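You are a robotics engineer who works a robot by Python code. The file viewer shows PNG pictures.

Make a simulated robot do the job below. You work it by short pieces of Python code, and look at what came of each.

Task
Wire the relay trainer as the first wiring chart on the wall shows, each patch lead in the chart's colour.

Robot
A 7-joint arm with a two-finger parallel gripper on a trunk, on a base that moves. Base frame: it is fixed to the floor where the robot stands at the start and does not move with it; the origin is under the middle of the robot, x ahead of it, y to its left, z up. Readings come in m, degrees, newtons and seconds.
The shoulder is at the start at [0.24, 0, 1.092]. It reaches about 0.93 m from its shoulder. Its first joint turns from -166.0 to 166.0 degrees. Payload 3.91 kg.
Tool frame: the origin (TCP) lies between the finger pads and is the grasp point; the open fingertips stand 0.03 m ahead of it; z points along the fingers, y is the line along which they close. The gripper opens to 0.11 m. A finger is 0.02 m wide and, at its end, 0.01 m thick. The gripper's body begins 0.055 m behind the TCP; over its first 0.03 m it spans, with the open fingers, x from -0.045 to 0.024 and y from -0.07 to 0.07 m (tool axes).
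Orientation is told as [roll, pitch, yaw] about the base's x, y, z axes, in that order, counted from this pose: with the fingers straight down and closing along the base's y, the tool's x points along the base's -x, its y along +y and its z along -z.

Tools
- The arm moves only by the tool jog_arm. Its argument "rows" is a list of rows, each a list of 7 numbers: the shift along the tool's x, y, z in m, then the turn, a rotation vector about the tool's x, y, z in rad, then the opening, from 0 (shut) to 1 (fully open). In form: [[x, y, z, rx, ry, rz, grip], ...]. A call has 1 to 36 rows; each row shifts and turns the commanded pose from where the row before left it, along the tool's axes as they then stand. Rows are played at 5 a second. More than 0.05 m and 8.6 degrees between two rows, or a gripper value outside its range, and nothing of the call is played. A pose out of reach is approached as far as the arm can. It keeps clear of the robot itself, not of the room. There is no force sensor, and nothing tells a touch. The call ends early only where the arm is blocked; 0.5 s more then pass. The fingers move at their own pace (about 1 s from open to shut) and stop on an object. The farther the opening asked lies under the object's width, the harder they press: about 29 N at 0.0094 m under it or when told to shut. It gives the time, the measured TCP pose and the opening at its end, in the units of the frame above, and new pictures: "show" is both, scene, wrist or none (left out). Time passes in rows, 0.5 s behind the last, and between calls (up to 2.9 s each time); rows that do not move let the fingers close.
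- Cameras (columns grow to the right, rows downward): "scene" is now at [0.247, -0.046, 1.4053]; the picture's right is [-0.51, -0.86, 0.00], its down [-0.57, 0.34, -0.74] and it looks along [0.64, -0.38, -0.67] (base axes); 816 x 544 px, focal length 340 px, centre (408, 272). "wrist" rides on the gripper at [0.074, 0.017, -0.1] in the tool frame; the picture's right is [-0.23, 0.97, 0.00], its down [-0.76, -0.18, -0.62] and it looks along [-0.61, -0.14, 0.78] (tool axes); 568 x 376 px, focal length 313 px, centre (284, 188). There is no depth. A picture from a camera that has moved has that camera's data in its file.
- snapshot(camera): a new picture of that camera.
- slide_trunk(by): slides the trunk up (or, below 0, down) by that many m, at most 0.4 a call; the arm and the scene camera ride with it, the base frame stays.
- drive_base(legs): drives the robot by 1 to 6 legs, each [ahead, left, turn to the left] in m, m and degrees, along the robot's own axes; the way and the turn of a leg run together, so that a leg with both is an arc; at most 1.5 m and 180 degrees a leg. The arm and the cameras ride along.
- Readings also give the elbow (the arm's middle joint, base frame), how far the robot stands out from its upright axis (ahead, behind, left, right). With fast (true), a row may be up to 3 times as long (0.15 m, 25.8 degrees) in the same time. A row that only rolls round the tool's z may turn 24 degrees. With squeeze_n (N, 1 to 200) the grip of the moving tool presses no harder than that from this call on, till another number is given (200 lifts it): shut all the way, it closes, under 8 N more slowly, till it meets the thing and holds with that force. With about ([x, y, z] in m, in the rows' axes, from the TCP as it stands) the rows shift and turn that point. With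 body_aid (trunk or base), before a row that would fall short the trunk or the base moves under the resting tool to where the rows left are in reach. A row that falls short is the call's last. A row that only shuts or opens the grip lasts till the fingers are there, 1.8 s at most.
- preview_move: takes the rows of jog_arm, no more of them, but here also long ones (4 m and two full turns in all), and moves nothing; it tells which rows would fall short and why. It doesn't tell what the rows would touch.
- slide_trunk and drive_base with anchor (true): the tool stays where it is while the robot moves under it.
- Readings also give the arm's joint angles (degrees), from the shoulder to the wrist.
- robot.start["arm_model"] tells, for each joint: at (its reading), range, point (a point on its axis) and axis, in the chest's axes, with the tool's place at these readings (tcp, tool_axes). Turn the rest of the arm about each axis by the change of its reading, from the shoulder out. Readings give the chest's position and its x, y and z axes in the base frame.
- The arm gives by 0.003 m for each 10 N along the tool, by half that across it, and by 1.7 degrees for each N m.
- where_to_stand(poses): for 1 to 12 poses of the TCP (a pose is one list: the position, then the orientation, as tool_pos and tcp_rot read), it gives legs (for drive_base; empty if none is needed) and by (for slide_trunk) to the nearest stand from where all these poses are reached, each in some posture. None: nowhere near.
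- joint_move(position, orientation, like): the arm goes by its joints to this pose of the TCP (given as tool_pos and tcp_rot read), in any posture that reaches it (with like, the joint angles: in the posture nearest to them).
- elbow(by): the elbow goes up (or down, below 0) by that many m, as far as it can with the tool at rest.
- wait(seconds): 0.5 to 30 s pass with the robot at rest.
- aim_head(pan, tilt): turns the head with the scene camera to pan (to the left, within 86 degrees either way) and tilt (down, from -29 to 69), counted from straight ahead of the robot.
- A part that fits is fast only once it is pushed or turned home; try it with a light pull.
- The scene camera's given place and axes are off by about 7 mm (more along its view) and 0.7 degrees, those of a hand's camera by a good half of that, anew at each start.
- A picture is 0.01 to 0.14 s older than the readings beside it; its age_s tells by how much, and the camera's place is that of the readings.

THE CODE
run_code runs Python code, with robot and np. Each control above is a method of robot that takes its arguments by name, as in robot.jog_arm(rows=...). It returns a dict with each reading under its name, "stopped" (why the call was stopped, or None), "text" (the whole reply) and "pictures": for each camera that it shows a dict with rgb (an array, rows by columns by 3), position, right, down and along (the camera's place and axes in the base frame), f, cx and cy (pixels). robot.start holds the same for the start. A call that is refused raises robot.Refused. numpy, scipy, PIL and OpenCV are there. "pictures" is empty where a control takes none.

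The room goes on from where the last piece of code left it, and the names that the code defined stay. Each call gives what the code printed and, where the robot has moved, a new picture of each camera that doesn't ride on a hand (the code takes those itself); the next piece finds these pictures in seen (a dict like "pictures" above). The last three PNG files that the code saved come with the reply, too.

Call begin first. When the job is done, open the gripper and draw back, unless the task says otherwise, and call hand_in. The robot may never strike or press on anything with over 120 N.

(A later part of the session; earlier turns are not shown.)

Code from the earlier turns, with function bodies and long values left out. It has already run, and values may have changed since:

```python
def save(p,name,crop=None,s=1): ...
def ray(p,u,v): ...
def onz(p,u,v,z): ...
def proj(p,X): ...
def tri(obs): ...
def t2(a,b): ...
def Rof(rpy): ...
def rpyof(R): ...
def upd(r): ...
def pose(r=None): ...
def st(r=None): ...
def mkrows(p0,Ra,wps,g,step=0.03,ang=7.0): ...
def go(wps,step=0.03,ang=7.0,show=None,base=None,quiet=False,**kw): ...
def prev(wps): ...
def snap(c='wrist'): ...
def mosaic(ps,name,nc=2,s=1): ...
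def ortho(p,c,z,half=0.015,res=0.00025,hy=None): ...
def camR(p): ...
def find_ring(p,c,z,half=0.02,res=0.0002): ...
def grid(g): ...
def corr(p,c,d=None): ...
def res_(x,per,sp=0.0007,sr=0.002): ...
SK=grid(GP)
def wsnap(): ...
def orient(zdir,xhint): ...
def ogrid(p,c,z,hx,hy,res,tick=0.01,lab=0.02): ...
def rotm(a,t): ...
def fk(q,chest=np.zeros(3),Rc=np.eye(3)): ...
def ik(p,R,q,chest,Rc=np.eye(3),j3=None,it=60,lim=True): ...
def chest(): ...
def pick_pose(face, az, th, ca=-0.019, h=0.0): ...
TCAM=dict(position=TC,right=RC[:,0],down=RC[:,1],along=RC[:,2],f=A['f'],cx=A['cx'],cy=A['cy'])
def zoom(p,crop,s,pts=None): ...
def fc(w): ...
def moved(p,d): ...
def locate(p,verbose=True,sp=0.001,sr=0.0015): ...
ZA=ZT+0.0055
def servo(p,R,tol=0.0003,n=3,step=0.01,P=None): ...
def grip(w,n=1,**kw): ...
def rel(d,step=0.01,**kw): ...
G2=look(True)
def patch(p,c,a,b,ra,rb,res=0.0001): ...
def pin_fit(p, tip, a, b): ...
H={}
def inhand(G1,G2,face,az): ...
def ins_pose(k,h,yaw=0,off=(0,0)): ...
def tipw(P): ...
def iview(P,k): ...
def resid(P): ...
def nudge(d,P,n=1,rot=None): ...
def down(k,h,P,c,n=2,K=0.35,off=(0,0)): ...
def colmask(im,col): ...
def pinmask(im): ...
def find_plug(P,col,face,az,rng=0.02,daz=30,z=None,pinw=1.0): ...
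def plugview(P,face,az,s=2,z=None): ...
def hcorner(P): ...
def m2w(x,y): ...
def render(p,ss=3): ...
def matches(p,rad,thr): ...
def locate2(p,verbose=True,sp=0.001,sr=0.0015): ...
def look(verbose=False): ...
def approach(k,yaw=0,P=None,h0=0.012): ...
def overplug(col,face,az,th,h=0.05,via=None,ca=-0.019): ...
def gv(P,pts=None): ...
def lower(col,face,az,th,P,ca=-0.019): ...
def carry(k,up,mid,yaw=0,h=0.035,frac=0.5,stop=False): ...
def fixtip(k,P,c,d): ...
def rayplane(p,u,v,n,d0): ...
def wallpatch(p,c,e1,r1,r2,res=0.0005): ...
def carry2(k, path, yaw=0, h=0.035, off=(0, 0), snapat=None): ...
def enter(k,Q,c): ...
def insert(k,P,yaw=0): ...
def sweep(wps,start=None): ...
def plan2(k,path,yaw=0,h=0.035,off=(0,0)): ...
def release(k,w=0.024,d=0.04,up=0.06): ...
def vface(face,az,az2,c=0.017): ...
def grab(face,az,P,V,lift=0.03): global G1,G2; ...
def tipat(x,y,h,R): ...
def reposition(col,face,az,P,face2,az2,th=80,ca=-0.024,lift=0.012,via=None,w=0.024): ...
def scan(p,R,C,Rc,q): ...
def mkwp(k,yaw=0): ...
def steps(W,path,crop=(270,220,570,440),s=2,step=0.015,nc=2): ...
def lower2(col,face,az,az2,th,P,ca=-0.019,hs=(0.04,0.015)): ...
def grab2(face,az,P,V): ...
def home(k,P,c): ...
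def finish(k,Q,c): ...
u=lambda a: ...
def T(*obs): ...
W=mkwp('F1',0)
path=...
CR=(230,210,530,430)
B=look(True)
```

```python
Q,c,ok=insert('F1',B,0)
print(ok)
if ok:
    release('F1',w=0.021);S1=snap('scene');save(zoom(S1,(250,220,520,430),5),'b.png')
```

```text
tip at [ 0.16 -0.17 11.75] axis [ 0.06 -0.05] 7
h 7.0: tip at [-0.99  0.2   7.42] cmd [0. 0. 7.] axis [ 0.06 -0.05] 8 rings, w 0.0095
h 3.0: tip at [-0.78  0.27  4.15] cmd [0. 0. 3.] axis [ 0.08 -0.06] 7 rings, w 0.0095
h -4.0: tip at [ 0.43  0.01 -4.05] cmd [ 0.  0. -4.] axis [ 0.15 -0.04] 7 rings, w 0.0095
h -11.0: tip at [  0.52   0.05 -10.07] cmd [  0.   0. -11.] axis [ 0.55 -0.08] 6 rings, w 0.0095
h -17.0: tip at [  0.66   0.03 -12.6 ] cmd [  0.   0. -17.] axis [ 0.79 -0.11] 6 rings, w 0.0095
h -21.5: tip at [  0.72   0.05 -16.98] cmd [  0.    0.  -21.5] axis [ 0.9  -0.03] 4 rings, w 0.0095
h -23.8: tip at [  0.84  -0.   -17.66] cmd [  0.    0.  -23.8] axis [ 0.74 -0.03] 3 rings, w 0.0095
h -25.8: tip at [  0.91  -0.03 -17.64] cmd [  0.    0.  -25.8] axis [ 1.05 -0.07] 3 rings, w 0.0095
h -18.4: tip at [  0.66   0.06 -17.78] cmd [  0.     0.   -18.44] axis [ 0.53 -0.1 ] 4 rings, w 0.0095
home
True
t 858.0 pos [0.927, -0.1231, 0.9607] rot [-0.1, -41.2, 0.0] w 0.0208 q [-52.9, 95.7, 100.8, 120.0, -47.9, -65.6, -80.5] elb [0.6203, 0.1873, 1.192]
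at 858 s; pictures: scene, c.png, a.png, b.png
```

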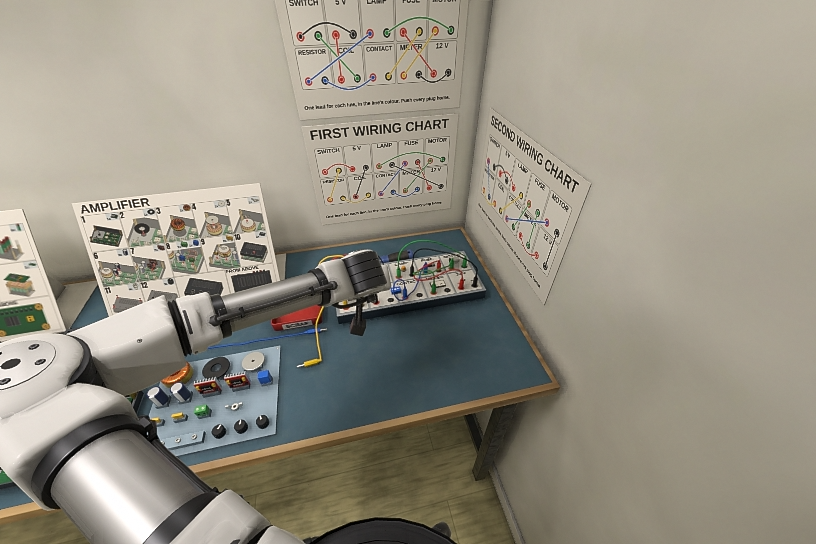

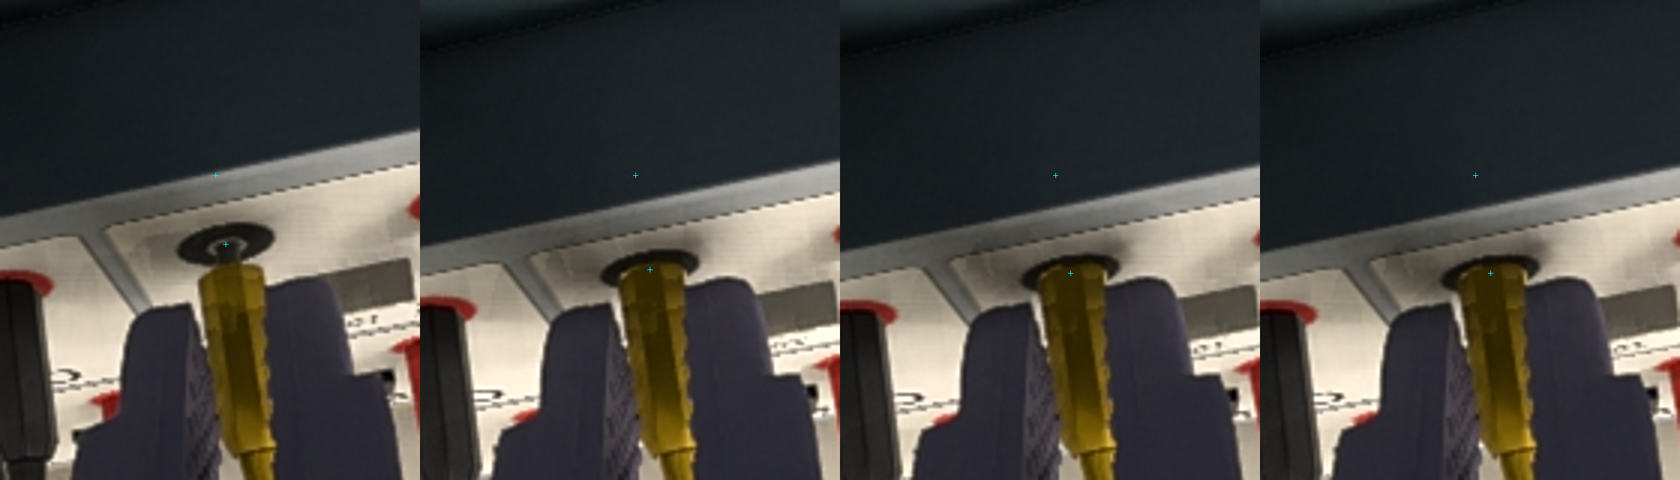

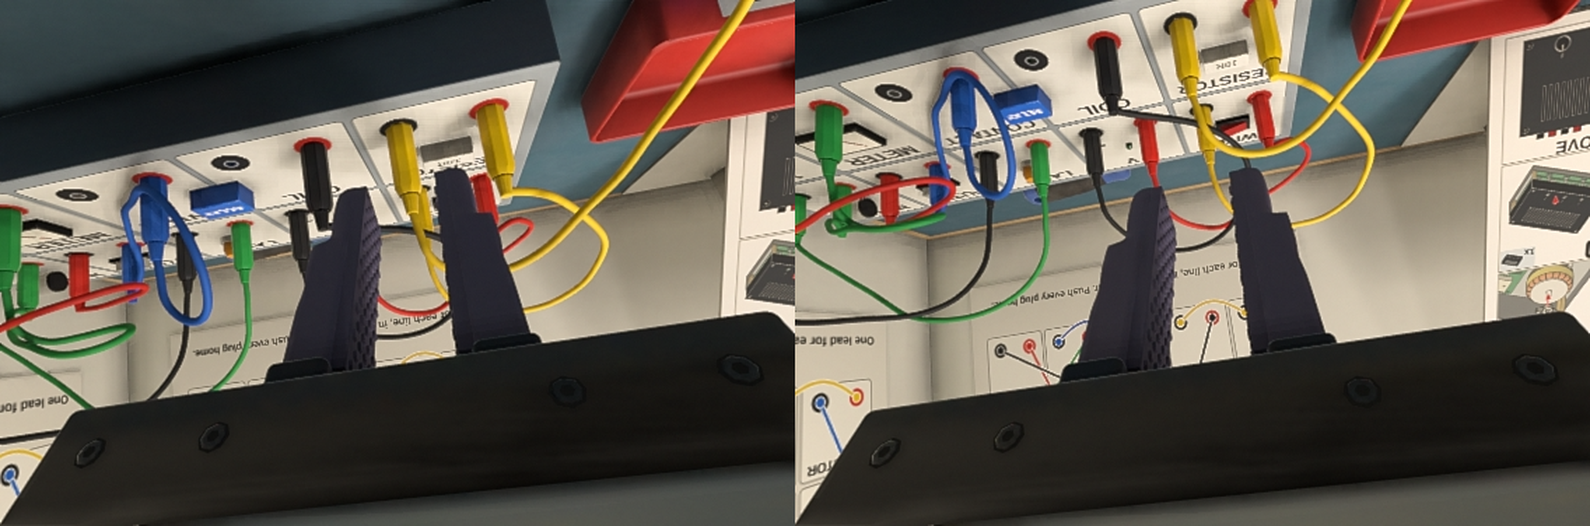

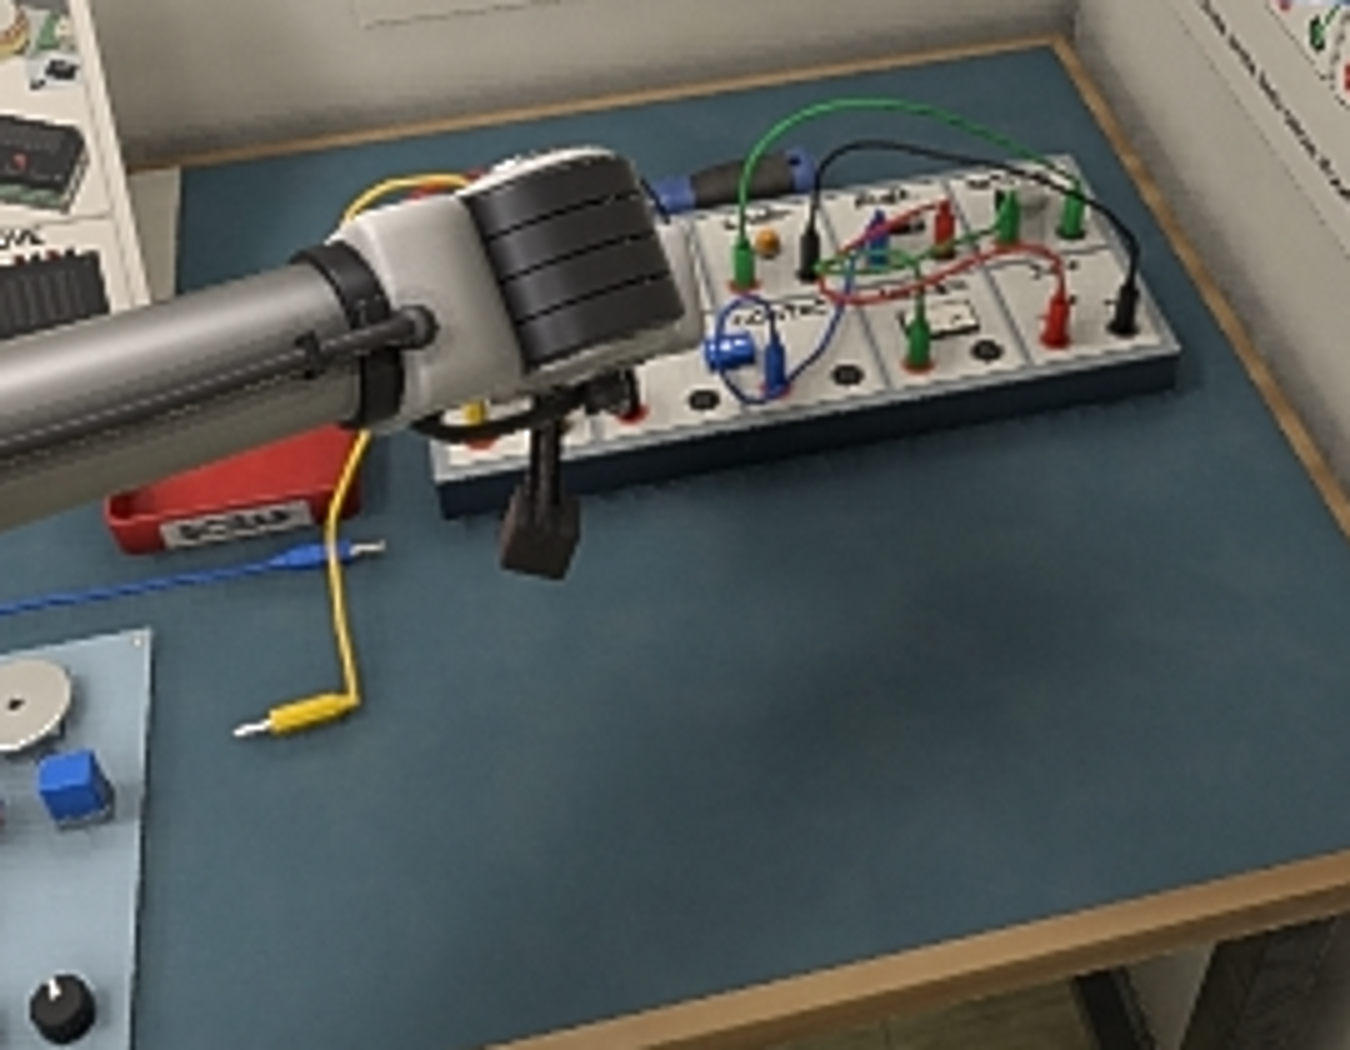

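```python
f_=onz(S1,305,364.4,ZA);r_=onz(S1,321,360.4,ZA);az=np.degrees(np.arctan2(*(f_-r_)[[1,0]]));print(f_,r_,az)
face=f_[:2]+[0,0.014];th=40
via=[([0.88,-0.09,1.0],Rof([0,-15,-15])),([0.86,-0.04,0.98],Rof([0,25,-70]))]
pk=pick_pose(face,az,th,h=0.07);pk0=pick_pose(face,az,th,h=0.0);sweep(via+[pk,pk0]);r=prev(via+[pk,pk0]);assert 'every row' in r['text']
r=go(via+[pk]);assert not r['stopped'];grip(0.025,2)
A=look(True);face,az,s=find_plug(A,'yellow',face,az);save(plugview(A,face,az),'c.png');A2=min(az,96)
P,face,az,V=lower2('yellow',face,az,A2,th,A);st();save(zoom(snap('scene'),(250,220,520,430),4),'b.png')
```

```text
[0.869  0.0093 0.8067] [ 0.8703 -0.0263  0.8067] 91.97794663041229
max x 0.973 min y -0.244 min z 0.827 max y by poster None
every row is in reach
t 862.5 pos [0.8696, -0.0133, 0.8986] rot [0.3, 50.1, -87.6] w 0.0208 q [-30.7, 103.3, 122.9, 98.2, -79.4, -102.0, 22.9] elb [0.6966, 0.0787, 1.2265]
no panel features
no rings
plug yellow score 1.33 [0.8689 0.0246] 93.97794663041229
t 864.2 pos [0.8713, -0.0104, 0.867] rot [0.2, 50.1, -86.0] w 0.0248 q [-29.7, 99.5, 124.5, 95.0, -77.7, -101.3, 21.7] elb [0.7021, 0.0723, 1.1972]
plug yellow score 1.31 [0.869  0.0237] 93.97794663041229
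t 865.0 pos [0.8734, -0.0109, 0.8424] rot [0.2, 50.0, -85.5] w 0.0248 q [-28.4, 96.9, 126.4, 92.4, -76.6, -99.9, 20.9] elb [0.7077, 0.0653, 1.1823]
plug yellow score 1.33 [0.8688 0.0261] 93.97794663041229
plug yellow score 1.32 [0.8694 0.025 ] 93.47794663041229
corner height 2.18 0
t 866.0 pos [0.872, -0.0105, 0.8305] rot [-0.1, 49.5, -86.3] w 0.0248 q [-28.4, 95.7, 126.8, 91.9, -75.7, -99.0, 21.1] elb [0.7085, 0.0648, 1.1774]
at 866 s; pictures: scene, c.png, a.png, b.png
```

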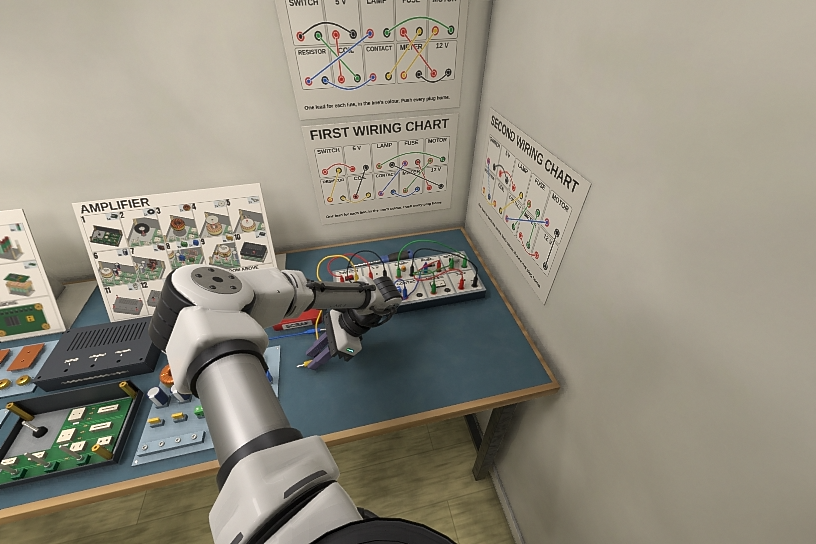

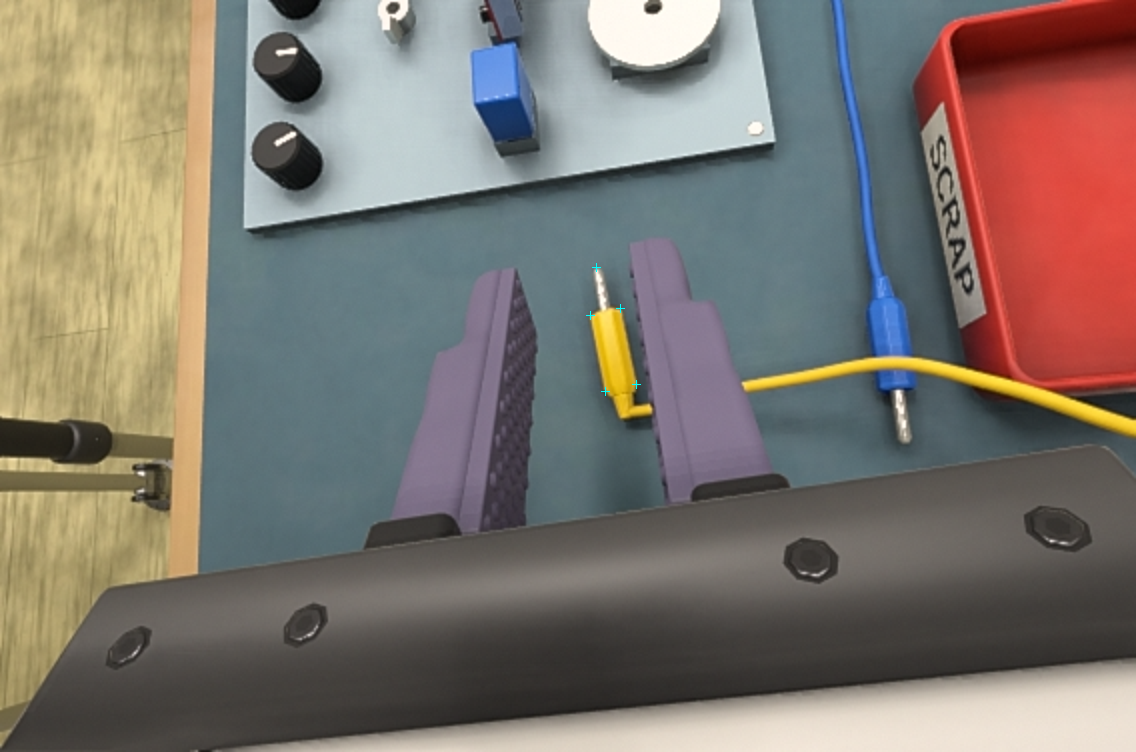

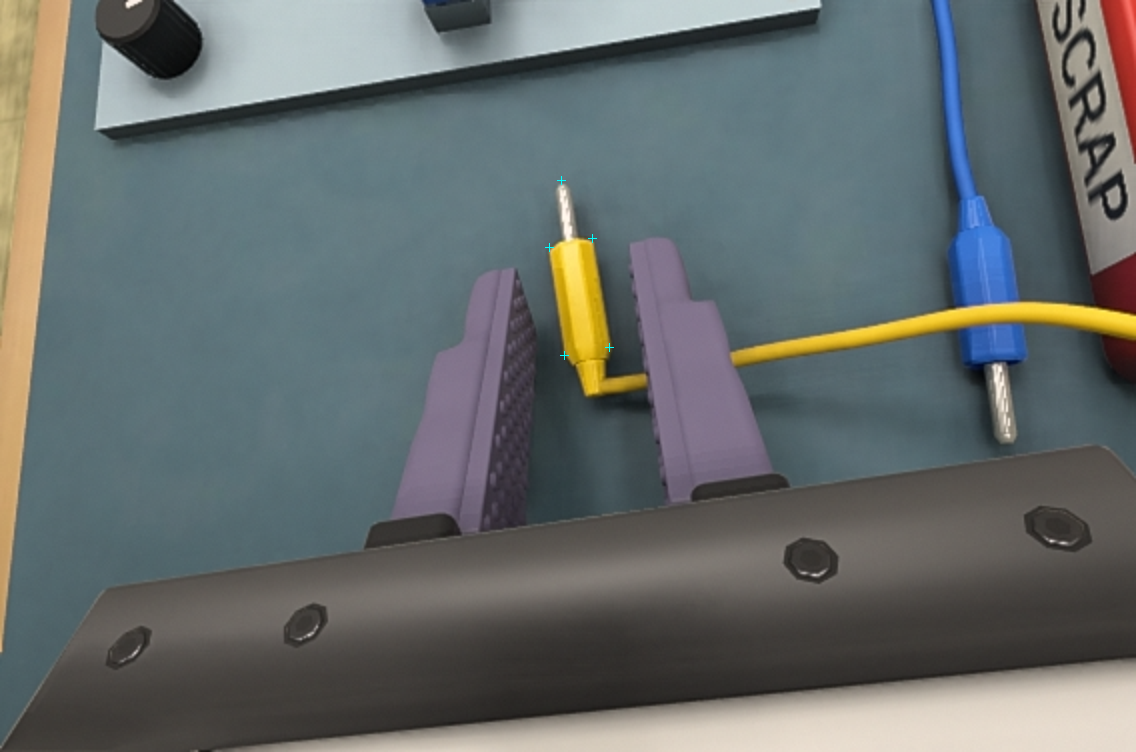

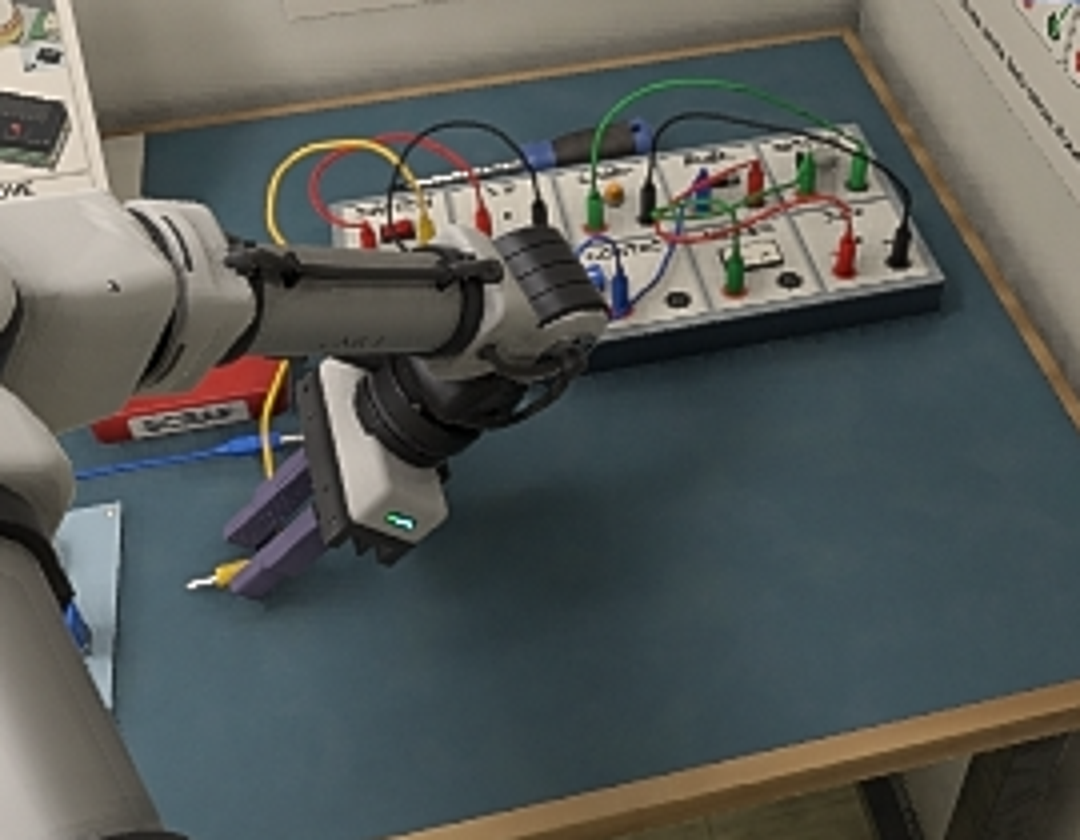

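```python
grab2(vface(face,az,A2),A2,P,V)
path=[([0.868,-0.06,0.89],0.15),([0.885,-0.15,0.935],0.6),([0.935,-0.193,0.965],0.97),([0.99,-0.195,0.962],1.0)]
plan2('F3',path,0)
```

```text
pinch 0.0105 2.38
no panel features
no rings
grip 0.0098 corner -1.14 -0.84 sd 0.7
in hand [0.0182 0.0006 0.0542] [0.6449 0.     0.7643] {'da': np.float64(-0.45), 'db': np.float64(-0.51), 'ang': np.float64(-0.8), 'width': np.float64(3.0)} px [281.2366  87.7751]
in hand [0.0182 0.0006 0.0543] [0.6449 0.     0.7643] {'da': np.float64(-0.35), 'db': np.float64(-0.65), 'ang': np.float64(-2.1), 'width': np.float64(3.4)} px [281.2773  87.5801]
t 870.3 pos [0.87, -0.0114, 0.8553] rot [0.1, 49.6, -86.1] w 0.0098 q [-29.3, 99.2, 125.7, 94.6, -77.9, -100.0, 21.4] elb [0.7002, 0.0717, 1.1965]
max x 0.969 min y -0.277 min z 0.855 max y by poster None
every row is in reach
at 870 s; pictures: scene, b.png
```

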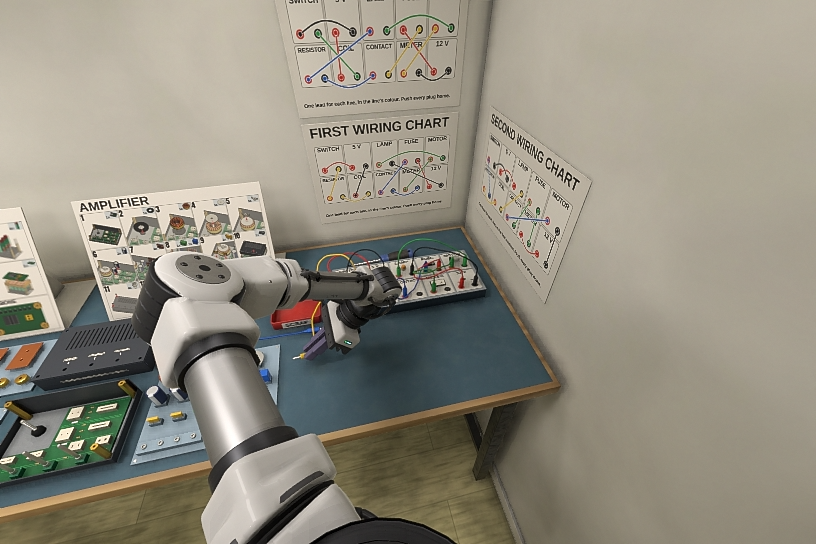

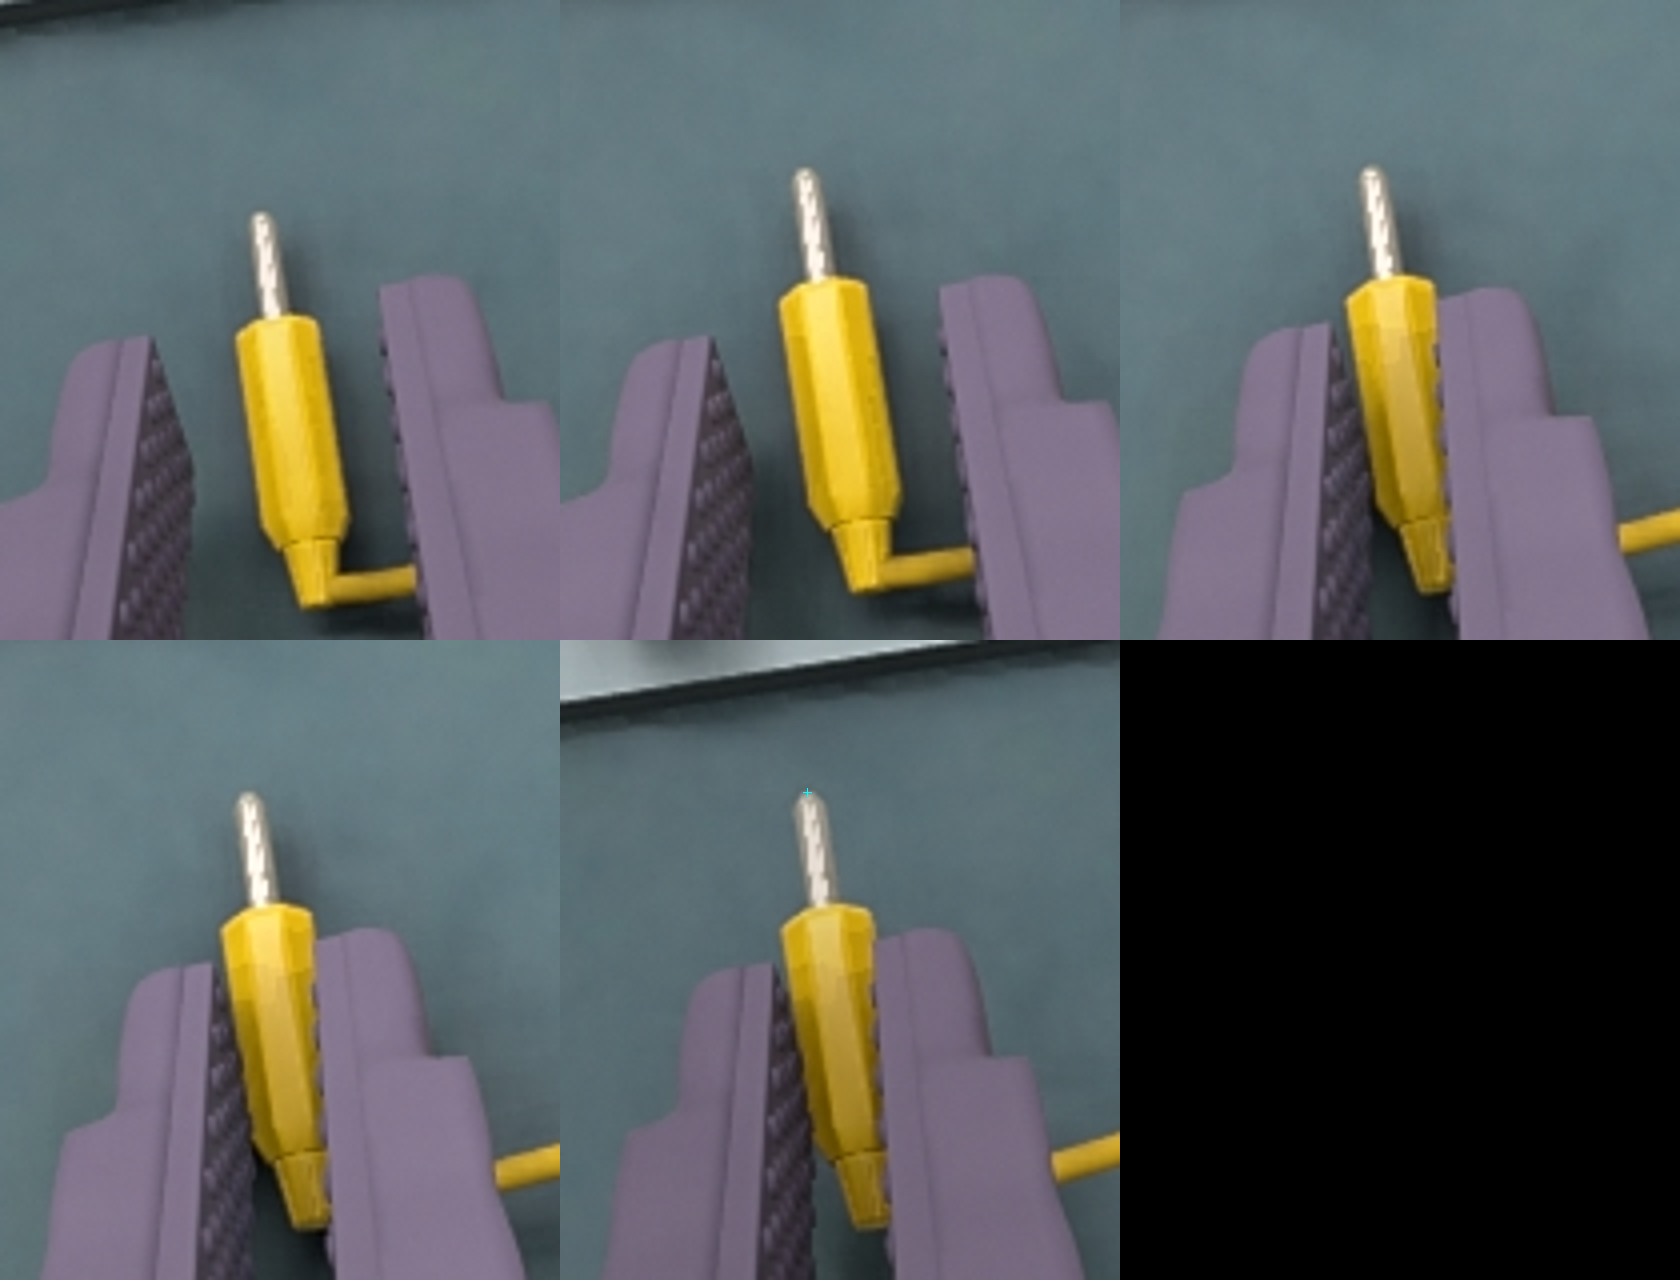

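```python
W=mkwp('F3');VV=[]
for q,f in path:
    r=go([W(q,f)],step=0.015)
    if r['stopped']:raise Exception('stop')
    VV.append(wsnap())
go([ins_pose('F3',0.04,0,(0.002,0.003))],step=0.01);B=look(True);VV.append(B)
go([ins_pose('F3',0.02,0)],step=0.01,base=B['toolc']);B=look(True);VV.append(B)
mosaic(VV[2:],'a.png',nc=2,s=1.4);save(zoom(snap('scene'),(280,210,500,380),5),'b.png');save(np.hstack([gv(G2),gv(B,[proj(TCAM,H['tip'])])]),'c.png')
```

```text
t 871.7 pos [0.8639, -0.0553, 0.912] rot [11.1, 37.8, -68.6] w 0.0098 q [-33.0, 102.8, 115.3, 100.3, -84.1, -99.6, 7.7] elb [0.6905, 0.0857, 1.2253]
t 873.7 pos [0.8701, -0.1424, 0.9433] rot [17.7, -5.1, -34.7] w 0.0098 q [-42.0, 100.4, 100.5, 113.0, -78.2, -83.0, -38.8] elb [0.6618, 0.1335, 1.2223]
t 875.6 pos [0.9121, -0.1945, 0.9632] rot [2.1, -38.3, -3.6] w 0.0098 q [-43.6, 91.6, 97.9, 118.9, -49.1, -74.9, -80.5] elb [0.6618, 0.1419, 1.1758]
t 877.2 pos [0.9689, -0.1925, 0.9623] rot [0.2, -40.2, 0.0] w 0.0098 q [-40.3, 89.2, 97.0, 108.5, -47.7, -71.5, -77.4] elb [0.6743, 0.125, 1.16]
t 878.4 pos [0.9681, -0.2008, 0.9292] rot [0.2, -40.2, 0.0] w 0.0098 q [-39.4, 85.9, 99.5, 107.5, -43.5, -70.7, -78.8] elb [0.6764, 0.1218, 1.1362]
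13 of 13 features; corr [ 0.3  -0.07  0.81  0.24 -1.74 -0.46] sd [0.11 0.22 0.16]
t 879.2 pos [0.9661, -0.2013, 0.9096] rot [0.2, -40.2, 0.0] w 0.0098 q [-39.1, 84.1, 100.9, 107.3, -41.0, -70.4, -79.7] elb [0.675, 0.12, 1.1239]
11 of 11 features; corr [ 0.12  0.3  -0.33  0.06  0.04  0.24] sd [0.13 0.13 0.18]
at 879 s; pictures: scene, a.png, b.png, c.png
```

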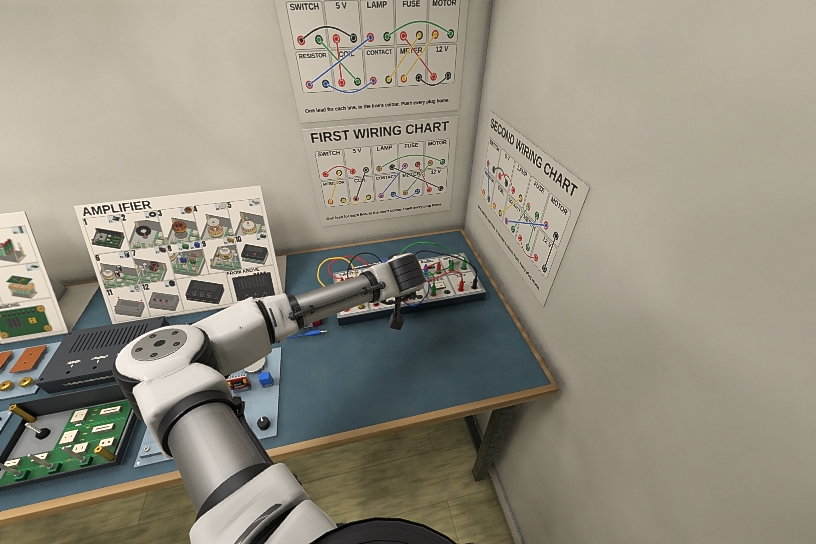

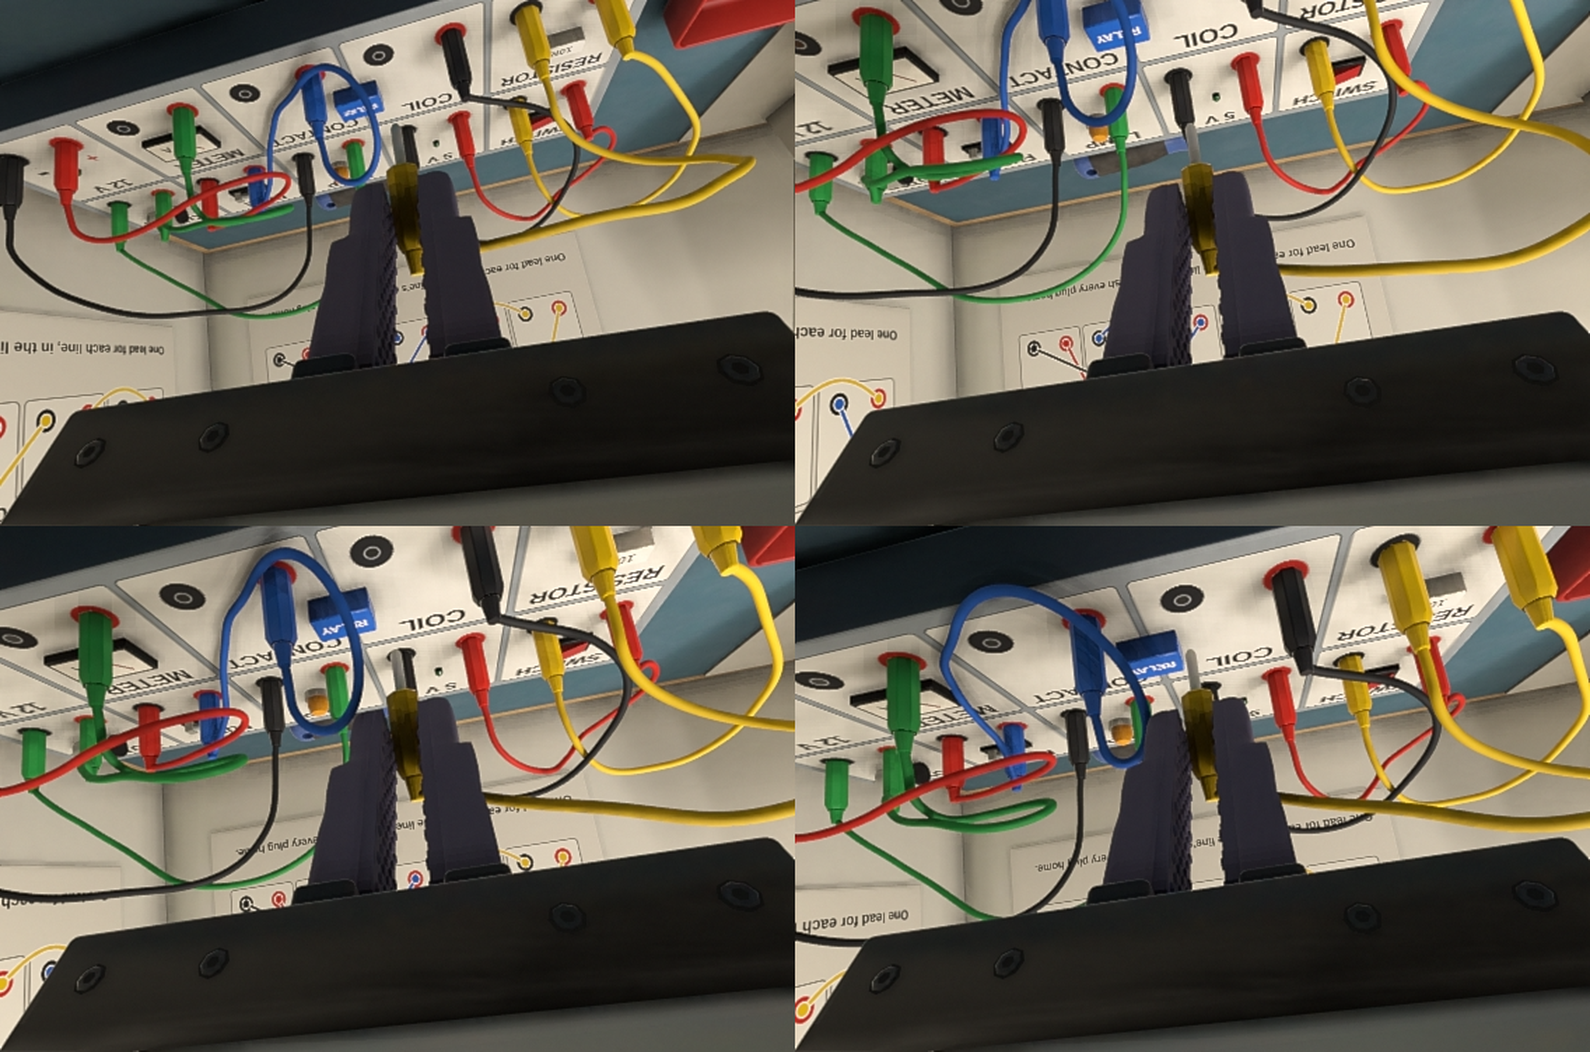

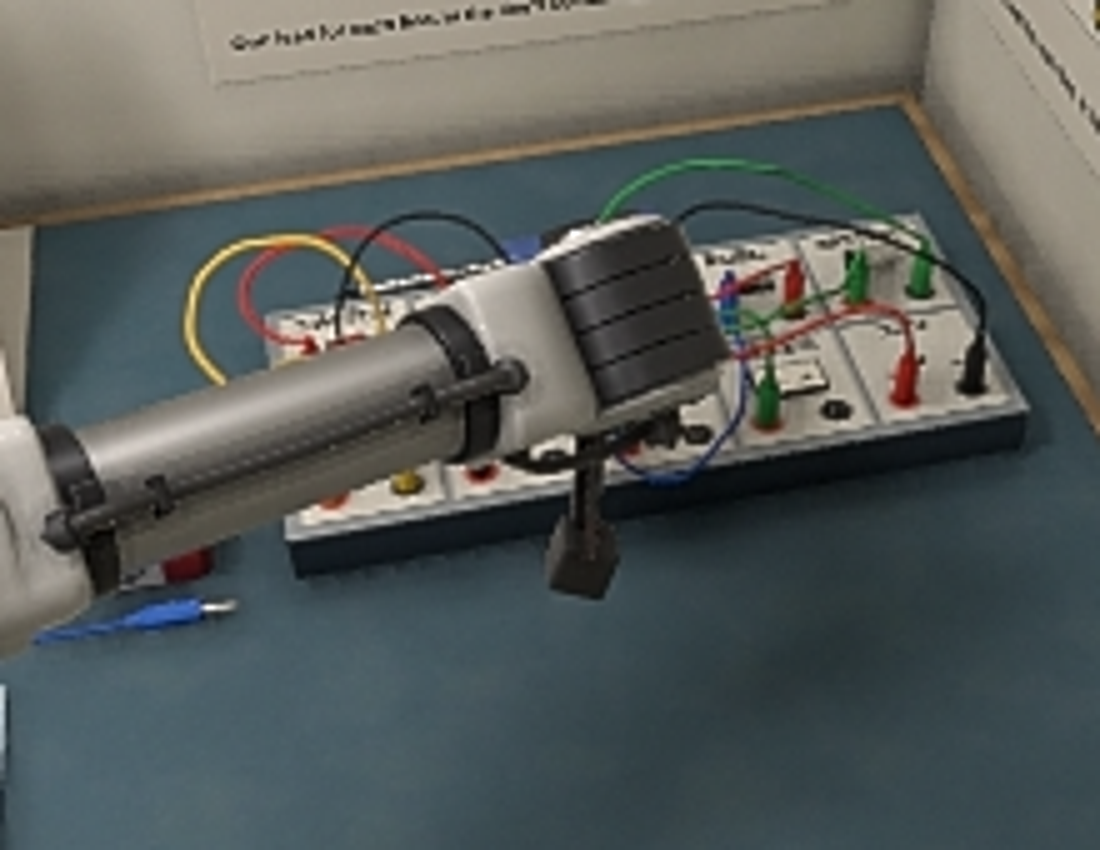

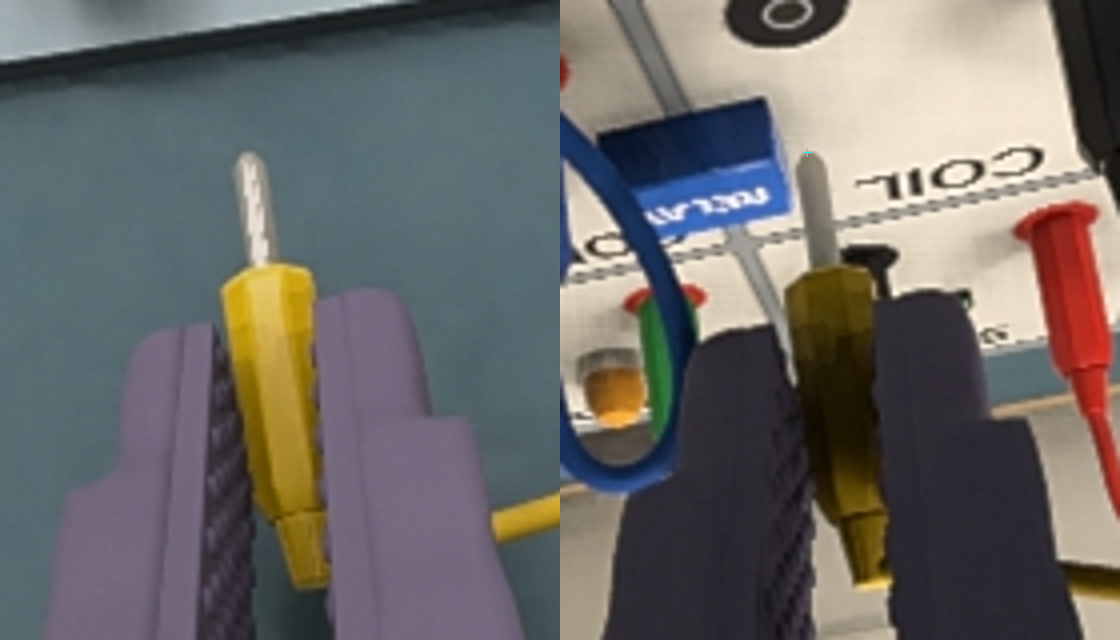

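```python
Q,c,ok=insert('F3',B,0)
print(ok);Qh=Q
if ok:
    A_,B_=release('F3',w=0.021);mosaic([Qh,A_,B_],'a.png',nc=2,s=1.4);S1=snap('scene');save(zoom(S1,(280,210,500,380),6),'b.png')
```

```text
tip at [ 0.96 -0.19 12.24] axis [0.01 0.11] 12
h 7.0: tip at [-0.65  0.15  7.12] cmd [0. 0. 7.] axis [0.   0.11] 12 rings, w 0.0098
h 3.0: tip at [ 0.28 -0.21  2.64] cmd [0. 0. 3.] axis [0.02 0.12] 10 rings, w 0.0098
h -4.0: tip at [ 0.23 -0.05 -3.79] cmd [ 0.  0. -4.] axis [0.1  0.13] 9 rings, w 0.0098
h -11.0: tip at [ 0.44  0.   -9.66] cmd [  0.   0. -11.] axis [0.44 0.07] 8 rings, w 0.0098
h -17.0: tip at [  0.55  -0.02 -12.4 ] cmd [  0.   0. -17.] axis [0.7  0.05] 7 rings, w 0.0098
h -21.5: tip at [  0.5    0.01 -16.33] cmd [  0.    0.  -21.5] axis [0.79 0.1 ] 4 rings, w 0.0098
h -23.8: tip at [  0.52   0.03 -17.8 ] cmd [  0.    0.  -23.8] axis [0.92 0.1 ] 4 rings, w 0.0098
h -25.8: tip at [  0.54   0.03 -17.82] cmd [  0.    0.  -25.8] axis [0.98 0.07] 4 rings, w 0.0098
h -18.6: tip at [  0.39  -0.01 -17.81] cmd [  0.     0.   -18.62] axis [0.5  0.08] 6 rings, w 0.0098
home
True
t 891.4 pos [0.9256, -0.1995, 0.9609] rot [0.2, -40.0, 0.0] w 0.0208 q [-42.5, 85.8, 95.2, 116.6, -44.5, -78.1, -79.8] elb [0.6654, 0.1362, 1.1381]
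at 891 s; pictures: scene, c.png, a.png, b.png
```

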